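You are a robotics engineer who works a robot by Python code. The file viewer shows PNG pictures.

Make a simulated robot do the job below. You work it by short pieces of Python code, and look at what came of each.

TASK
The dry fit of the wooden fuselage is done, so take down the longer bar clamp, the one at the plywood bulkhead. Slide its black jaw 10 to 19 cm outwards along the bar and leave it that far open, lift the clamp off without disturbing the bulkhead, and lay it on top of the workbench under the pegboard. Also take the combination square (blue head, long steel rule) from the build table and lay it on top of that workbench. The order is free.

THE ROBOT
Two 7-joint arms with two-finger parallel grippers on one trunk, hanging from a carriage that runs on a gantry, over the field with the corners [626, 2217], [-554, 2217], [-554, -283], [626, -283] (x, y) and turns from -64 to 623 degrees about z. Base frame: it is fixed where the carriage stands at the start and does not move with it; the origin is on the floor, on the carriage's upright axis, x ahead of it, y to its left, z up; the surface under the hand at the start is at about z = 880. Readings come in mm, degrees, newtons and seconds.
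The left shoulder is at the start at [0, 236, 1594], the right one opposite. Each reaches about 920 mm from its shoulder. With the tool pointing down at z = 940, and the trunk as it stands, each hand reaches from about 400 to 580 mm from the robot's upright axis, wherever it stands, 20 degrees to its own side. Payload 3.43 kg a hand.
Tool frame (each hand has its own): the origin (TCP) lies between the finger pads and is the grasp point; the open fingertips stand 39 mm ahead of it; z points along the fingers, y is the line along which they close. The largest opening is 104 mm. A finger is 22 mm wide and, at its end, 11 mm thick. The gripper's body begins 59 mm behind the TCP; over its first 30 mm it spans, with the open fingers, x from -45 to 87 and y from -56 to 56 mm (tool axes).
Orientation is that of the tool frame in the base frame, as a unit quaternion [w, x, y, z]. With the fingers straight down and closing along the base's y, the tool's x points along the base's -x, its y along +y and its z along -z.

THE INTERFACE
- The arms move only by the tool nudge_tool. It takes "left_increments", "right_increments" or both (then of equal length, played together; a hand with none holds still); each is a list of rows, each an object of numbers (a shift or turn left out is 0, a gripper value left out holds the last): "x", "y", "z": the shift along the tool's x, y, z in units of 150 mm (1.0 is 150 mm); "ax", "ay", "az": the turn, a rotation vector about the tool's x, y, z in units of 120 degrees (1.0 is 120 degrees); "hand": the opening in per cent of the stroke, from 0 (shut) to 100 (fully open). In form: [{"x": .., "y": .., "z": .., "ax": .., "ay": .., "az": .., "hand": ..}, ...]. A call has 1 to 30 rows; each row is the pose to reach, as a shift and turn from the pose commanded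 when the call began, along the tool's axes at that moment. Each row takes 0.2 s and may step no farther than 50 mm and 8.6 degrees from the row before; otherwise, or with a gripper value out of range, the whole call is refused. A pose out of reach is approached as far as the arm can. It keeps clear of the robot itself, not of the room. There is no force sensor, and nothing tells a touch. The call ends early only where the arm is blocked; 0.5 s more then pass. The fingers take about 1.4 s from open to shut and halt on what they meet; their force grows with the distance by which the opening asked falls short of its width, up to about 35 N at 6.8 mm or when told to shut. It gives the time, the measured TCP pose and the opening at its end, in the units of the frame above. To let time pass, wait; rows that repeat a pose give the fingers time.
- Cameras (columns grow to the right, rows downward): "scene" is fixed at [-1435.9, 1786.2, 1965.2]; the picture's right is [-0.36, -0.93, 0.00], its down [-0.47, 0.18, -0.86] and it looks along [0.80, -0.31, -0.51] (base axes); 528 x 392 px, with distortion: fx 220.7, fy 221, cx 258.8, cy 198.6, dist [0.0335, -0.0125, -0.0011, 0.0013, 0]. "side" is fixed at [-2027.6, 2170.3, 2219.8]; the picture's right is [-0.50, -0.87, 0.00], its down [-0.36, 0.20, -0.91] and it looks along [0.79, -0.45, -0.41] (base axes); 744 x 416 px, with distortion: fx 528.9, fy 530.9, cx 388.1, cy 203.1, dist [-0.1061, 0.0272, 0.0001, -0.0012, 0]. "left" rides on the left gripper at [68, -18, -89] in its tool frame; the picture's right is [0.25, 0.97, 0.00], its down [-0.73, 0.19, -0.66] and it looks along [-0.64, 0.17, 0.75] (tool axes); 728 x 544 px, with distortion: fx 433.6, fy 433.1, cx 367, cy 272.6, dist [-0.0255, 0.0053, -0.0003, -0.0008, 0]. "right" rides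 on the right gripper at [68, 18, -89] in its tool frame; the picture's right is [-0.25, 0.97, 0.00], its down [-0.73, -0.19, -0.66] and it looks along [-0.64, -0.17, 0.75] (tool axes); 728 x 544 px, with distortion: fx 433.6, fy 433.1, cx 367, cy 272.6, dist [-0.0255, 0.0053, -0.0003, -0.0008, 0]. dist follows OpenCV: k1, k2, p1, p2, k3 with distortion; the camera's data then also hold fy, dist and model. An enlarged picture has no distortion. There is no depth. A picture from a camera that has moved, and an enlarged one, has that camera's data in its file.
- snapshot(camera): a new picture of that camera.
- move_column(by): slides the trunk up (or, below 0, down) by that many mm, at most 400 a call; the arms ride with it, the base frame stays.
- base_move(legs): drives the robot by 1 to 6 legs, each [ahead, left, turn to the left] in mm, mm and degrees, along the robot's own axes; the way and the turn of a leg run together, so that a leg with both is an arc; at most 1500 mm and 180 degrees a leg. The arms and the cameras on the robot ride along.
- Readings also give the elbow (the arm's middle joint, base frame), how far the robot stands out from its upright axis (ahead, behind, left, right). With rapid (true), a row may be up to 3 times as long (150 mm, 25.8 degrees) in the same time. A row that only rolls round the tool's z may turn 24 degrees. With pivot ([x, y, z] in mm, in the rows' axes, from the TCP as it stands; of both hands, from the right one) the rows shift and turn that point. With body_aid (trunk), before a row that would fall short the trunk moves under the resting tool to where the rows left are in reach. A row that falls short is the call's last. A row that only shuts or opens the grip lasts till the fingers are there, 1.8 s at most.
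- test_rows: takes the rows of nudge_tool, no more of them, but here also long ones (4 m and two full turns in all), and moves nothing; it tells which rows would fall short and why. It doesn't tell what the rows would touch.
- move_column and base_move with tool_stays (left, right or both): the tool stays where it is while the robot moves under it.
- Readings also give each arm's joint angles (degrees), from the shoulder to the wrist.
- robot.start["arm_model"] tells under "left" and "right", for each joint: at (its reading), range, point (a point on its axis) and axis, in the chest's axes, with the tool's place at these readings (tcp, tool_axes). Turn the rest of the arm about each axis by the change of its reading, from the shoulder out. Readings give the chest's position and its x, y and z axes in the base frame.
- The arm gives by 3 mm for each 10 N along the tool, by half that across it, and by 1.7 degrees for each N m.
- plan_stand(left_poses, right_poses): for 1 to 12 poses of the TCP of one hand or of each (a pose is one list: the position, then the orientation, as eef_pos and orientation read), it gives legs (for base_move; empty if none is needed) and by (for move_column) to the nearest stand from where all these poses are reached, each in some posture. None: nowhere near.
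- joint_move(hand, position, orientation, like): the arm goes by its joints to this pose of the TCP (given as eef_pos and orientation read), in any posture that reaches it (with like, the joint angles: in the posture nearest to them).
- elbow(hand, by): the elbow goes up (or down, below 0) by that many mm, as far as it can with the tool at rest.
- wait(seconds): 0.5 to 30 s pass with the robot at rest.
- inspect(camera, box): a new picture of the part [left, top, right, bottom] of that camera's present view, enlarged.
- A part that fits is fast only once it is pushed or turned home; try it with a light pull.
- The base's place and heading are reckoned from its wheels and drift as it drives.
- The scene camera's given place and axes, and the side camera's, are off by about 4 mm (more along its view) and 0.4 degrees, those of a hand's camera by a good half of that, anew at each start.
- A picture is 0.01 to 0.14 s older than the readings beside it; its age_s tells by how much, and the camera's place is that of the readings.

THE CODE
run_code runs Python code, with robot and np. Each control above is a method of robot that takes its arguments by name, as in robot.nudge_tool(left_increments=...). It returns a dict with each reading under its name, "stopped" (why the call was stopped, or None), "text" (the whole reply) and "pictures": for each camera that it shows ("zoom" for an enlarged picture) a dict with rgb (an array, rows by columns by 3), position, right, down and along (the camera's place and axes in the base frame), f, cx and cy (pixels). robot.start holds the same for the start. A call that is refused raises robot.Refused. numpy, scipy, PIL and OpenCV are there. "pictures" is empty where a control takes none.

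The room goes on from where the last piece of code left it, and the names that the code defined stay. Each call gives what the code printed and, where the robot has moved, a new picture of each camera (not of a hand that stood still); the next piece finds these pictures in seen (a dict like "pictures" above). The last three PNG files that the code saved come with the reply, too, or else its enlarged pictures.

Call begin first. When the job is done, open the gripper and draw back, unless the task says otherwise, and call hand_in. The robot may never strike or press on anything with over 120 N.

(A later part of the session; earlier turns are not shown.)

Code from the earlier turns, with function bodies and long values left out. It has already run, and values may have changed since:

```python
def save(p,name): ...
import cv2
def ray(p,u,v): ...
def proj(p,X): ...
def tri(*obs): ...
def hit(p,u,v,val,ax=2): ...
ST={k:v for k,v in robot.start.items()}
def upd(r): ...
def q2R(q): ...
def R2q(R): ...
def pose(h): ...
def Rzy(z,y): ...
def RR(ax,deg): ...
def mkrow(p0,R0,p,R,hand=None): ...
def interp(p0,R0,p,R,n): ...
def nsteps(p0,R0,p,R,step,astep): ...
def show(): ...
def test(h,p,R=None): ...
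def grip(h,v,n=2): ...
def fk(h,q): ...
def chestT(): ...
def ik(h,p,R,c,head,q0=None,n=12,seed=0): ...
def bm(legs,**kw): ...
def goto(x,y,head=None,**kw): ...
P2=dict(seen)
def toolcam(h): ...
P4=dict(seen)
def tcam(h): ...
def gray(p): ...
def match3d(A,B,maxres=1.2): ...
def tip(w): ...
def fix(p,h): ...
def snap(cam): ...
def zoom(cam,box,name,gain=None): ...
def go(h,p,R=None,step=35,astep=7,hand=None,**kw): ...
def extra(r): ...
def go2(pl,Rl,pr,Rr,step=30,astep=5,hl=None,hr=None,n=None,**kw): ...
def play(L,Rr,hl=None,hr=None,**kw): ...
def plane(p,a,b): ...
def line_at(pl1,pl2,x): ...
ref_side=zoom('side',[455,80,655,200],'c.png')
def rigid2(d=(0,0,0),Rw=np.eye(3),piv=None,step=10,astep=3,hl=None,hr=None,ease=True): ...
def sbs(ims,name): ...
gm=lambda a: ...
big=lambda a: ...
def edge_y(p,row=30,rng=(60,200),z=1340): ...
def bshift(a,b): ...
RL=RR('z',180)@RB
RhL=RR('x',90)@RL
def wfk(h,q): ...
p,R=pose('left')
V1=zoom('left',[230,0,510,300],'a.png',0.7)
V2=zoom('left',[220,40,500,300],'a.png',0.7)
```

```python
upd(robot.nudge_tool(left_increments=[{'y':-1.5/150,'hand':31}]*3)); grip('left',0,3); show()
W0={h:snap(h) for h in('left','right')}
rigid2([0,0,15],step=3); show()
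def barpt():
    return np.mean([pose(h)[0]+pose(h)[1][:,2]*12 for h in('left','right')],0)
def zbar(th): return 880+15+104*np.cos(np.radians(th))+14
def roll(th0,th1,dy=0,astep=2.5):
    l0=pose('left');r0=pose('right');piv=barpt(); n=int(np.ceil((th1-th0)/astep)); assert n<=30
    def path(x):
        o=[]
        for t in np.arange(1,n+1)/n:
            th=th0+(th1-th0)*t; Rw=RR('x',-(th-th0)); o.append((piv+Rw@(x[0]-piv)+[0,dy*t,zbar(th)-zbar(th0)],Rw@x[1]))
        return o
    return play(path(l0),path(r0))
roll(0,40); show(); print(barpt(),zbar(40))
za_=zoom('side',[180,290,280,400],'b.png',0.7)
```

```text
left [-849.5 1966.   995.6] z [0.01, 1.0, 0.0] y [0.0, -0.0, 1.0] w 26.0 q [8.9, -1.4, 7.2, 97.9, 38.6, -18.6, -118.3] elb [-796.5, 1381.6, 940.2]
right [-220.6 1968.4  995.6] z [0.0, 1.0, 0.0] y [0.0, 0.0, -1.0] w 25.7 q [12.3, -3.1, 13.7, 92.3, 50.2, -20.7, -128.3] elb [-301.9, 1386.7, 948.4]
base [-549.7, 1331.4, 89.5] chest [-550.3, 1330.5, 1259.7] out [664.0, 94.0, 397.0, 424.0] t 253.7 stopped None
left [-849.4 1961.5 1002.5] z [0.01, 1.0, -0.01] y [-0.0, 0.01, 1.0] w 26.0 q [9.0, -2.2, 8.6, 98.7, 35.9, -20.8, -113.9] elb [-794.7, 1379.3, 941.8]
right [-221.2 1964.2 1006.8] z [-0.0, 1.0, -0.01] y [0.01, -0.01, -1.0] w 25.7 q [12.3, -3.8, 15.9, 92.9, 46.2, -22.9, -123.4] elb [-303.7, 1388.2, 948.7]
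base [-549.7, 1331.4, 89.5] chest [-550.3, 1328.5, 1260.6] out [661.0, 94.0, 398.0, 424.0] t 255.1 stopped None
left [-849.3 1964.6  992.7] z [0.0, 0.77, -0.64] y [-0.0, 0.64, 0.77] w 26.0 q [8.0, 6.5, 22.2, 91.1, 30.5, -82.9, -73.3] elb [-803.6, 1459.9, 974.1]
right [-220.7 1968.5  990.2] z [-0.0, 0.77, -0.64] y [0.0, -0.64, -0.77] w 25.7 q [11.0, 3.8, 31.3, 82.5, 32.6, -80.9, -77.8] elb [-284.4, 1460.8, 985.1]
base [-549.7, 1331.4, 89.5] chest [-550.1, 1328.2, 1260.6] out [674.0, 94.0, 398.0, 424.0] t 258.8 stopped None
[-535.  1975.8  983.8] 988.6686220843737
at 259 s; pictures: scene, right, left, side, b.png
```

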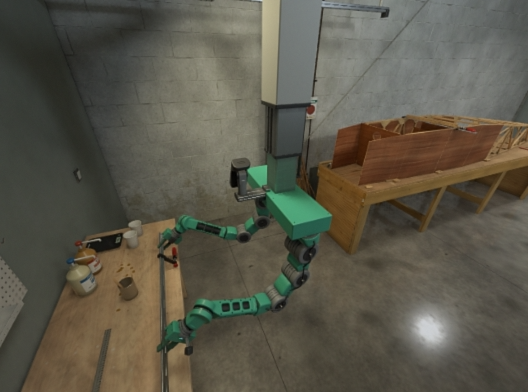

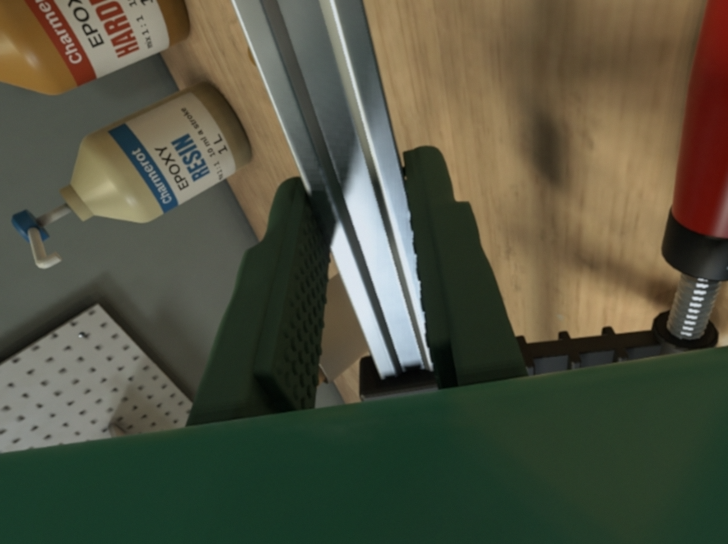

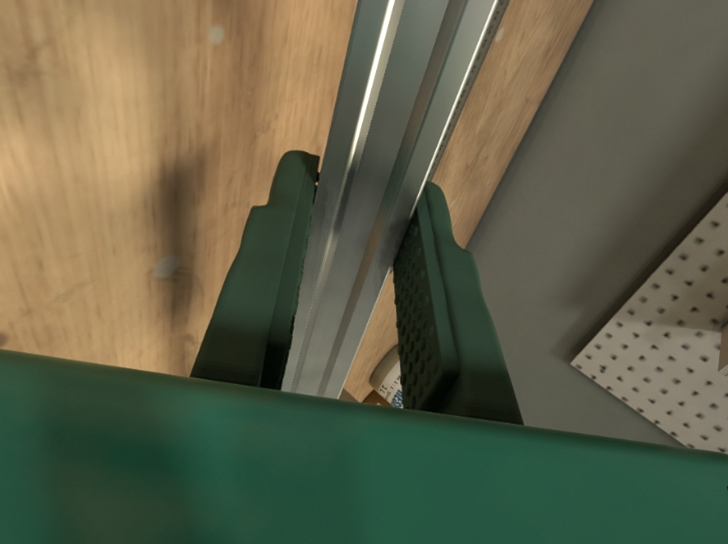

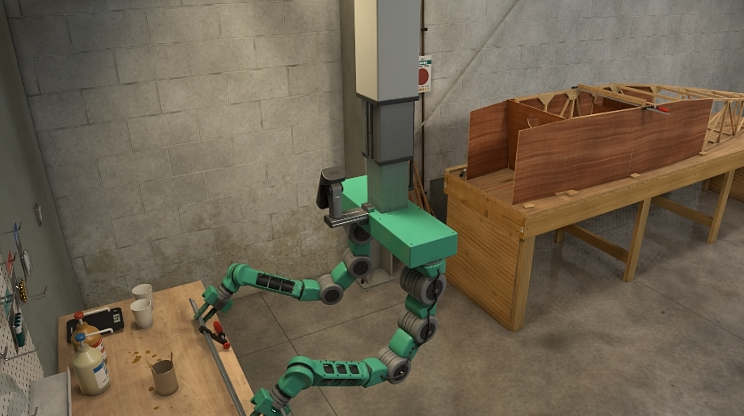

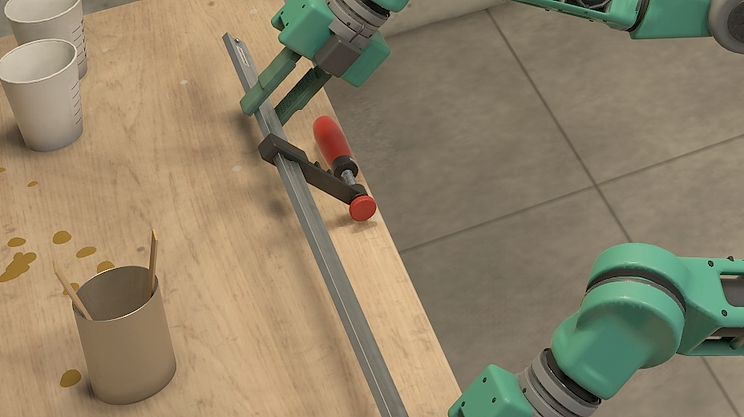

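```python
rigid2([0,0,10],step=4)
bm([[70,0,0]]); print(barpt())
roll(40,90); show(); print(barpt())
za_=zoom('side',[150,290,260,410],'b.png',0.7)
```

```text
[[70, 0, 0]] -> [-549.3, 1396.9, 89.5] None []
[-535.2 2046.   994.6]
left [-850.6 2046.8  930.2] z [0.0, 0.0, -1.0] y [-0.0, 1.0, 0.0] w 26.0 q [6.0, 45.1, 16.9, 40.1, 45.4, -127.3, -50.2] elb [-811.9, 1672.7, 1103.2]
right [-221.1 2048.   925.9] z [-0.0, 0.0, -1.0] y [0.0, -1.0, -0.0] w 25.7 q [7.9, 45.8, 21.7, 31.4, 42.3, -122.2, -56.0] elb [-276.8, 1676.3, 1121.5]
base [-549.3, 1397.1, 89.5] chest [-549.9, 1398.3, 1260.1] out [711.0, 94.0, 399.0, 422.0] t 266.8 stopped None
[-535.9 2047.4  916.1]
at 267 s; pictures: scene, right, left, side, b.png
```

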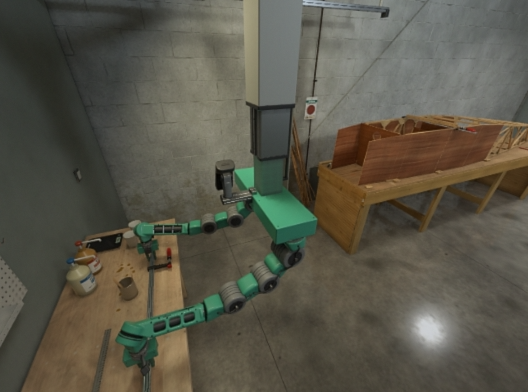

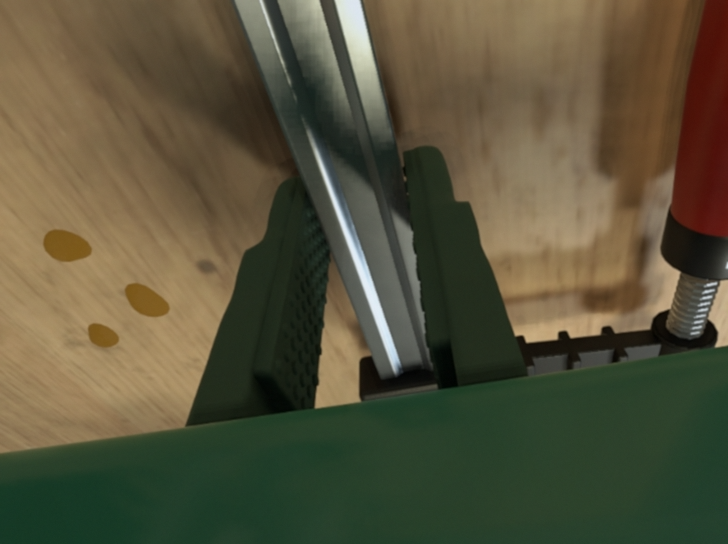

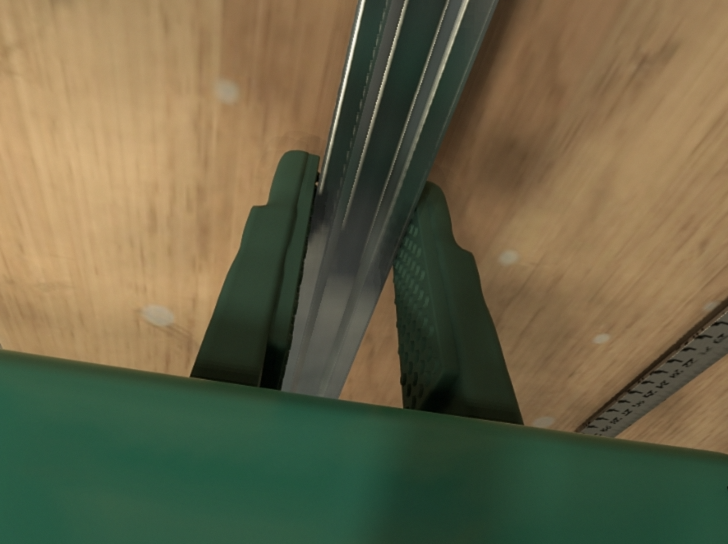

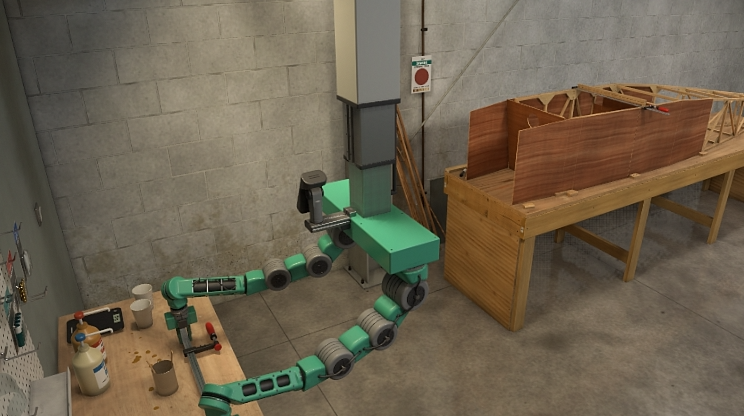

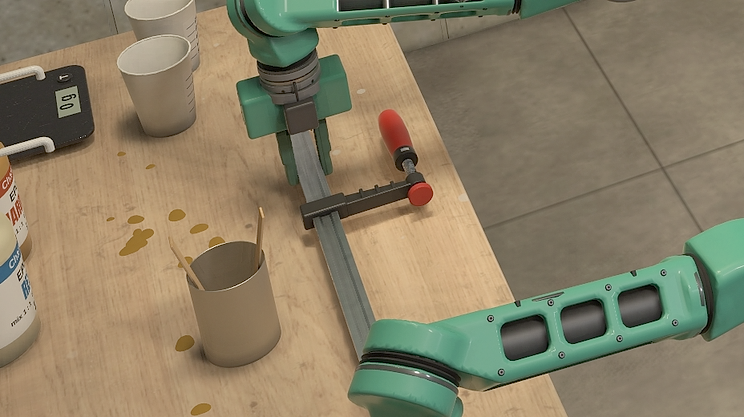

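```python
l=pose('left');r_=pose('right')
go2([l[0][0],l[0][1]+12,913],l[1],[r_[0][0],r_[0][1]+12,913],r_[1],step=4); 
z0=[pose('left')[0][2],pose('right')[0][2]]; print(z0); tot=0
for d in (4,3,3):
    rigid2([0,0,-d],step=2,ease=False); tot+=d
    print(tot,[round(float(pose(h)[0][2]),1) for i,h in enumerate(('left','right'))])
show()
za_=zoom('side',[165,310,235,370],'b.png',0.7)
```

```text
[np.float64(911.6), np.float64(913.3)]
4 [908.0, 911.7]
7 [904.6, 910.1]
10 [904.6, 908.8]
left [-848.8 2060.9  904.6] z [0.01, -0.01, -1.0] y [-0.0, 1.0, -0.01] w 26.0 q [5.8, 52.1, 10.0, 34.0, 40.7, -119.2, -55.0] elb [-814.9, 1686.7, 1118.1]
right [-219.4 2060.3  908.8] z [0.0, -0.02, -1.0] y [0.0, -1.0, 0.02] w 25.7 q [7.7, 54.3, 13.3, 25.8, 38.2, -115.4, -59.7] elb [-271.1, 1688.8, 1140.2]
base [-549.3, 1397.1, 89.5] chest [-549.9, 1398.6, 1261.0] out [727.0, 94.0, 398.0, 423.0] t 270.6 stopped None
at 271 s; pictures: scene, right, left, side, b.png
```

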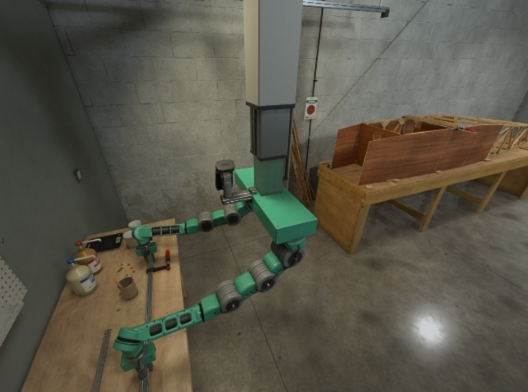

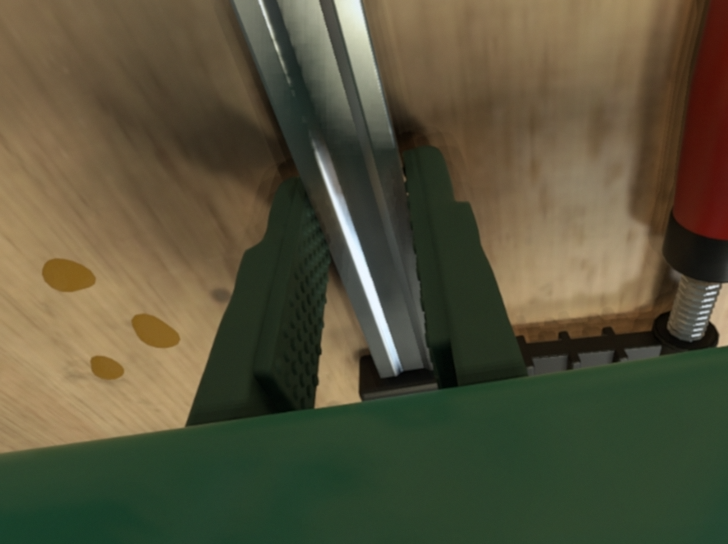

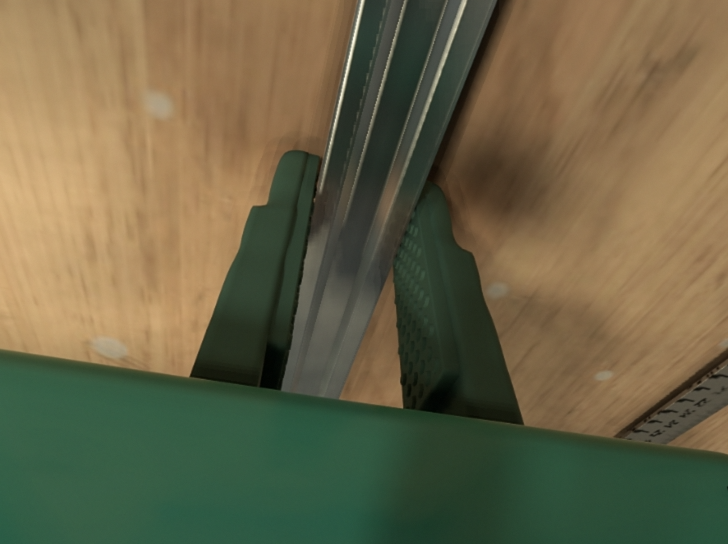

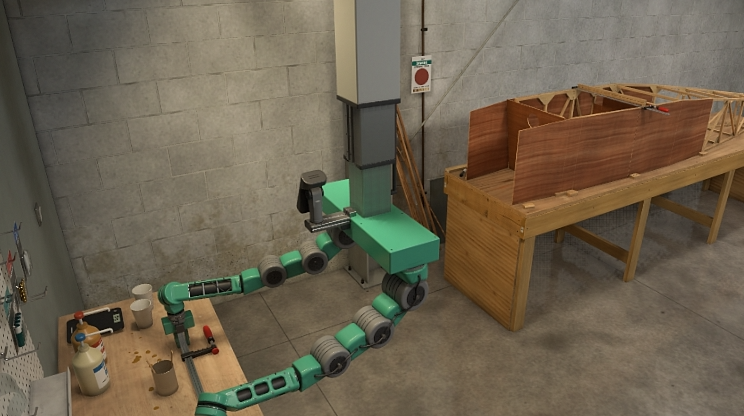

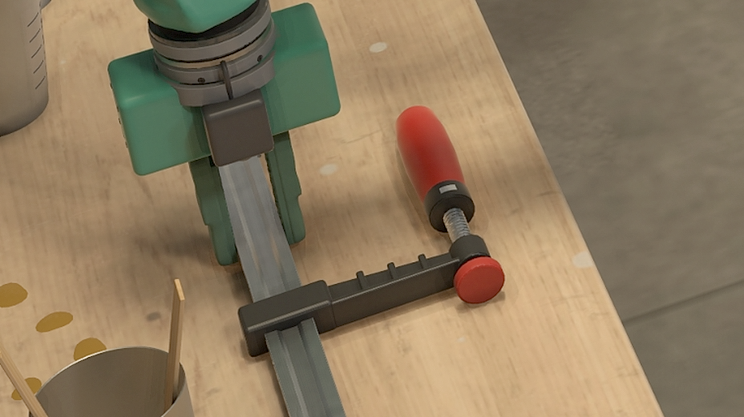

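```python
upd(robot.nudge_tool(left_increments=[{'z':-1/150},{'z':-2/150,'hand':34},{'z':-3/150},{'z':-4/150},{'z':-4/150},{'z':-4/150}],right_increments=[{},{'hand':34},{'z':-1/150},{'z':-2/150},{'z':-2/150},{'z':-2/150}]))
upd(robot.wait(seconds=0.8)); print(ST['left_width'],ST['right_width'])
rigid2([0,0,40],step=6)
rigid2([0,-20,90],step=15,hl=100,hr=100); show()
za_=zoom('side',[140,280,290,416],'b.png',0.7)
```

```text
35.1 35.4
left [-848.4 2037.9 1034.2] z [0.0, 0.01, -1.0] y [0.0, 1.0, 0.01] w 103.9 q [5.9, 43.9, 31.7, 37.2, 59.9, -147.5, -35.8] elb [-811.6, 1678.3, 1140.4]
right [-222.1 2038.8 1034.3] z [-0.0, 0.0, -1.0] y [-0.0, -1.0, -0.0] w 103.9 q [8.1, 44.6, 38.0, 26.8, 54.6, -140.5, -43.9] elb [-276.0, 1674.2, 1157.0]
base [-549.3, 1397.1, 89.5] chest [-550.3, 1400.3, 1257.8] out [707.0, 94.0, 398.0, 422.0] t 278.4 stopped None
at 278 s; pictures: scene, right, left, side, b.png
```

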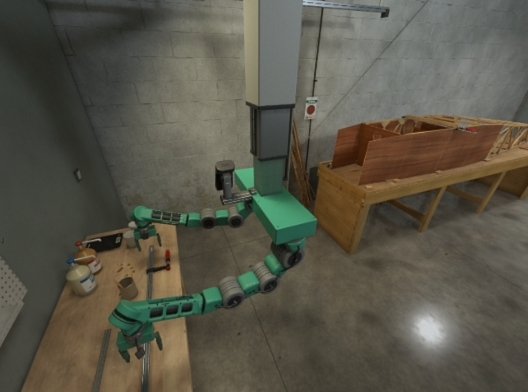

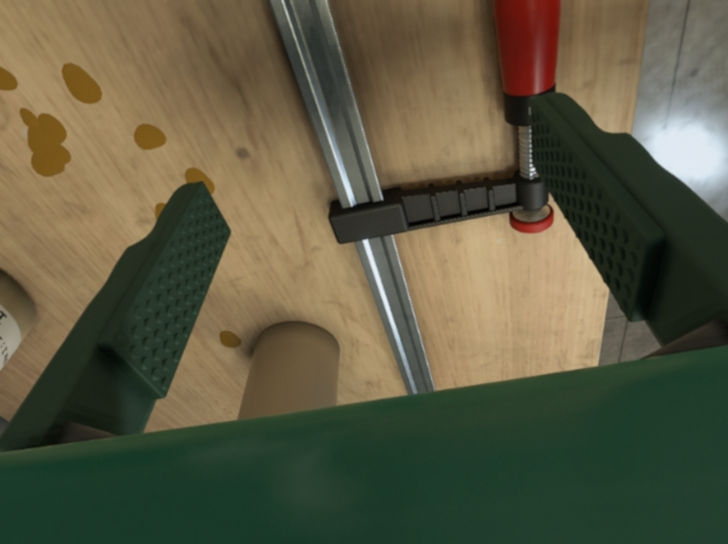

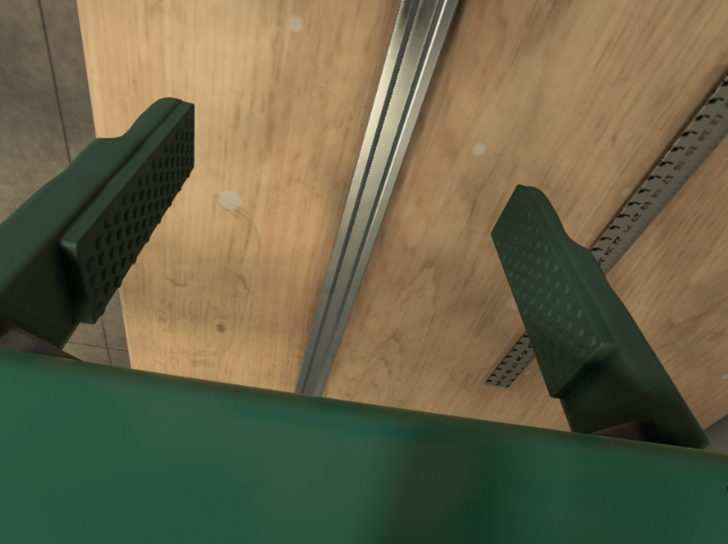

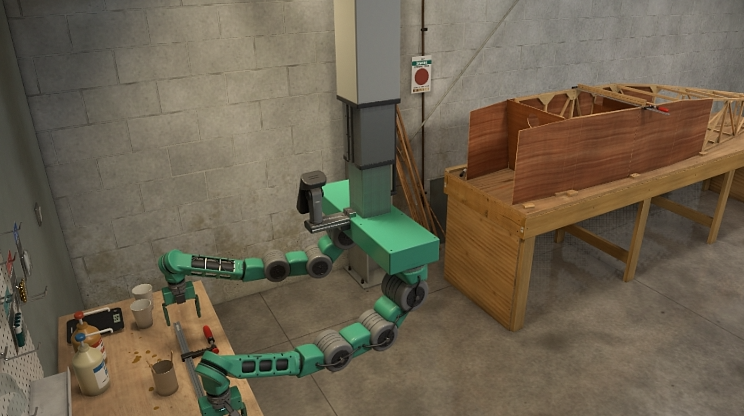

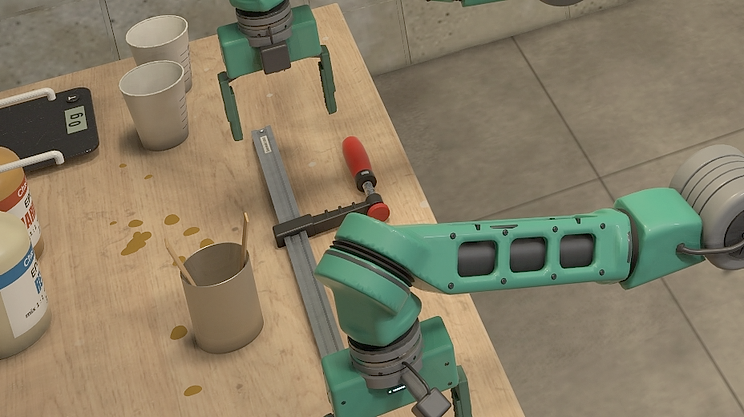

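```python
r=upd(robot.move_column(by=300))
Rf=Rzy([0,0,-1],[-1,0,0])
go2([-860,2000,1300],Rf,[-210,2000,1300],Rf)
bm([[-290,0,0]]); show()
F={h:snap(h) for h in('left','right')}
zs5=zoom('side',[455,80,655,200],'c.png')
```

```text
[[-290, 0, 0]] -> [-551.5, 1104.7, 89.1] None []
left [-856.6 1708.6 1299.5] z [-0.0, -0.0, -1.0] y [-1.0, 0.01, -0.0] w 103.9 q [7.3, 26.0, 58.5, 24.5, 54.3, -140.6, 47.4] elb [-814.3, 1345.3, 1424.1]
right [-209.4 1706.  1298.9] z [-0.0, 0.0, -1.0] y [-1.0, 0.01, 0.0] w 103.9 q [9.4, 27.9, 63.0, 14.9, 49.9, -134.2, 40.3] elb [-277.2, 1336.4, 1446.7]
base [-551.5, 1104.7, 89.1] chest [-551.5, 1106.8, 1550.4] out [664.0, 94.0, 378.0, 401.0] t 290.5 stopped None
at 290 s; pictures: scene, right, left, side, c.png
```

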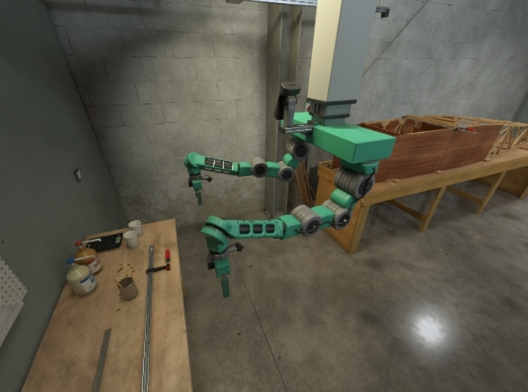

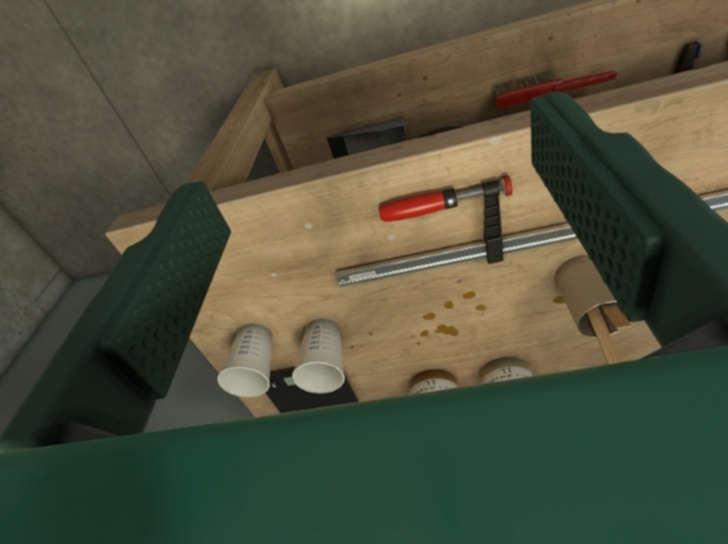

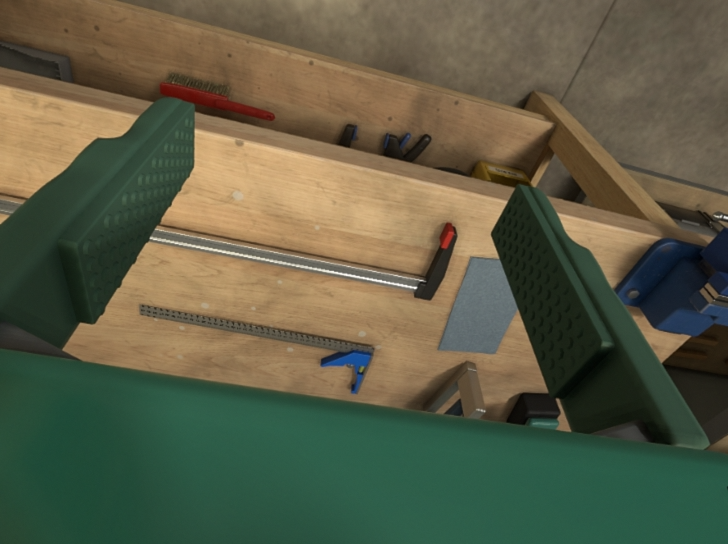

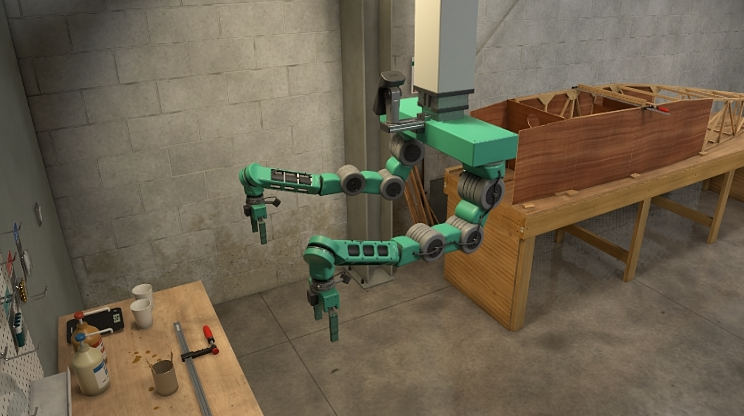

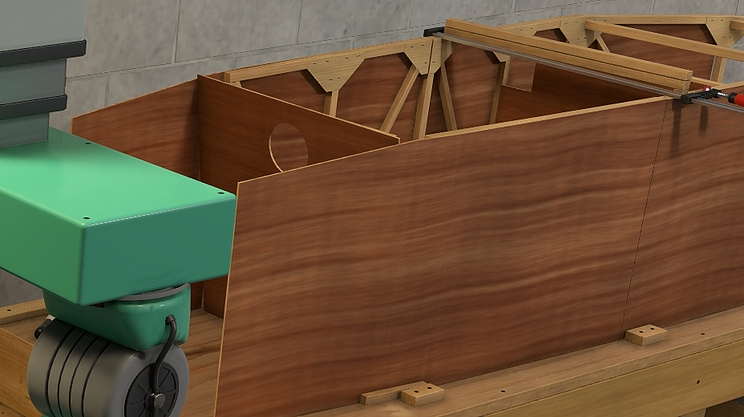

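```python
e=hit(F['right'],337,278,895); j=hit(F['right'],486,248,897); print('now end->jaw',e,j,np.linalg.norm(e-j))
e0=tri((P2['right'],352,386),(P4['right'],300,331))[0]; 
Pr=fix(P2['right'],'right'); e0=hit(Pr,352,379,1390); j0=hit(Pr,599,320,1396); print('before',e0,j0,np.linalg.norm(e0-j0))
print('before (side cam)',hit(ref_side,650,190,-401,1)[0],hit(ref_side,468,135,-401,1)[0])
print('clamp corners',hit(F['left'],432,299,900),hit(F['left'],457,228,900),hit(F['right'],500,176,900))
r=upd(robot.wait(seconds=5))
zs6=zoom('side',[455,80,655,200],'c.png')
d=np.abs(cv2.GaussianBlur(gray(zs6),(0,0),1.5).astype(float)-cv2.GaussianBlur(gray(zs5),(0,0),1.5))[70:200,190:420]; print('bulkhead picture change',d.mean(),d.max())
```

```text
now end->jaw [ -66.9 2051.2  895. ] [-292.7 2050.9  897. ] 225.8585518871739
before [-308.8 -397.6 1390. ] [  60.9 -398.5 1396. ] 369.76352477721395
before (side cam) -312.2303112445493 55.665751206513505
clamp corners [-1061.1  2080.3   900. ] [-1047.8  1943.4   900. ] [-319.8 1936.7  900. ]
bulkhead picture change 0.7870903010033444 17.0
at 295 s; pictures: scene, side, c.png
```

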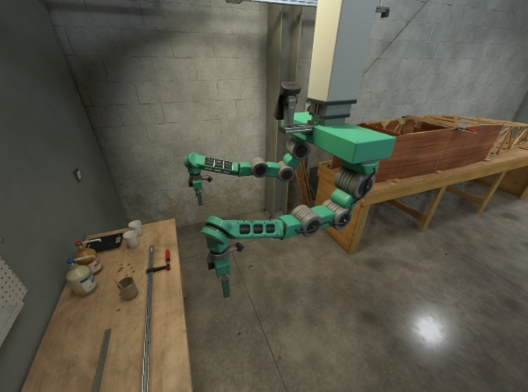

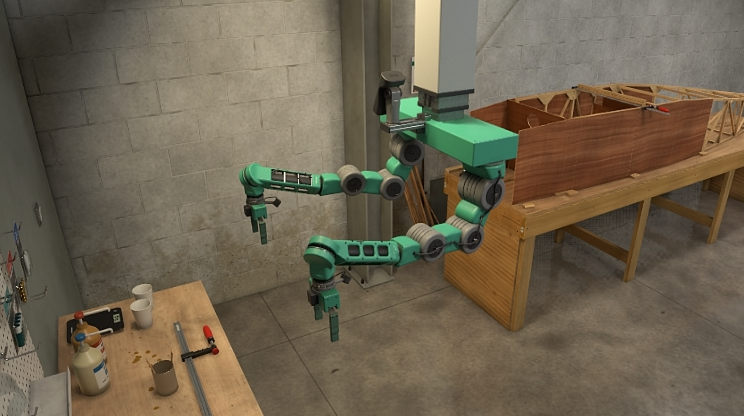

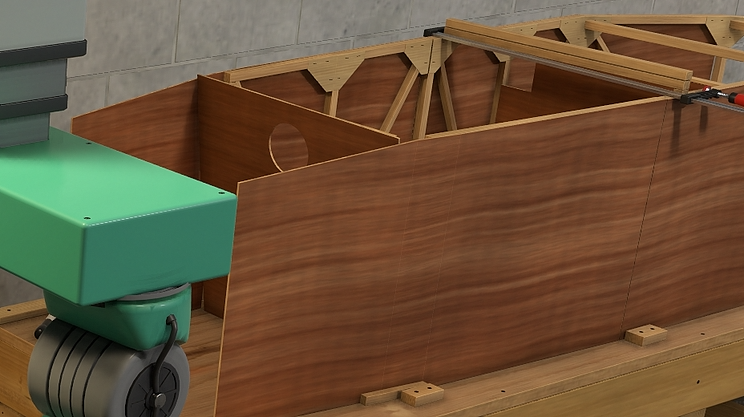

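Request:
hand_in()

```text
Handed in.
```

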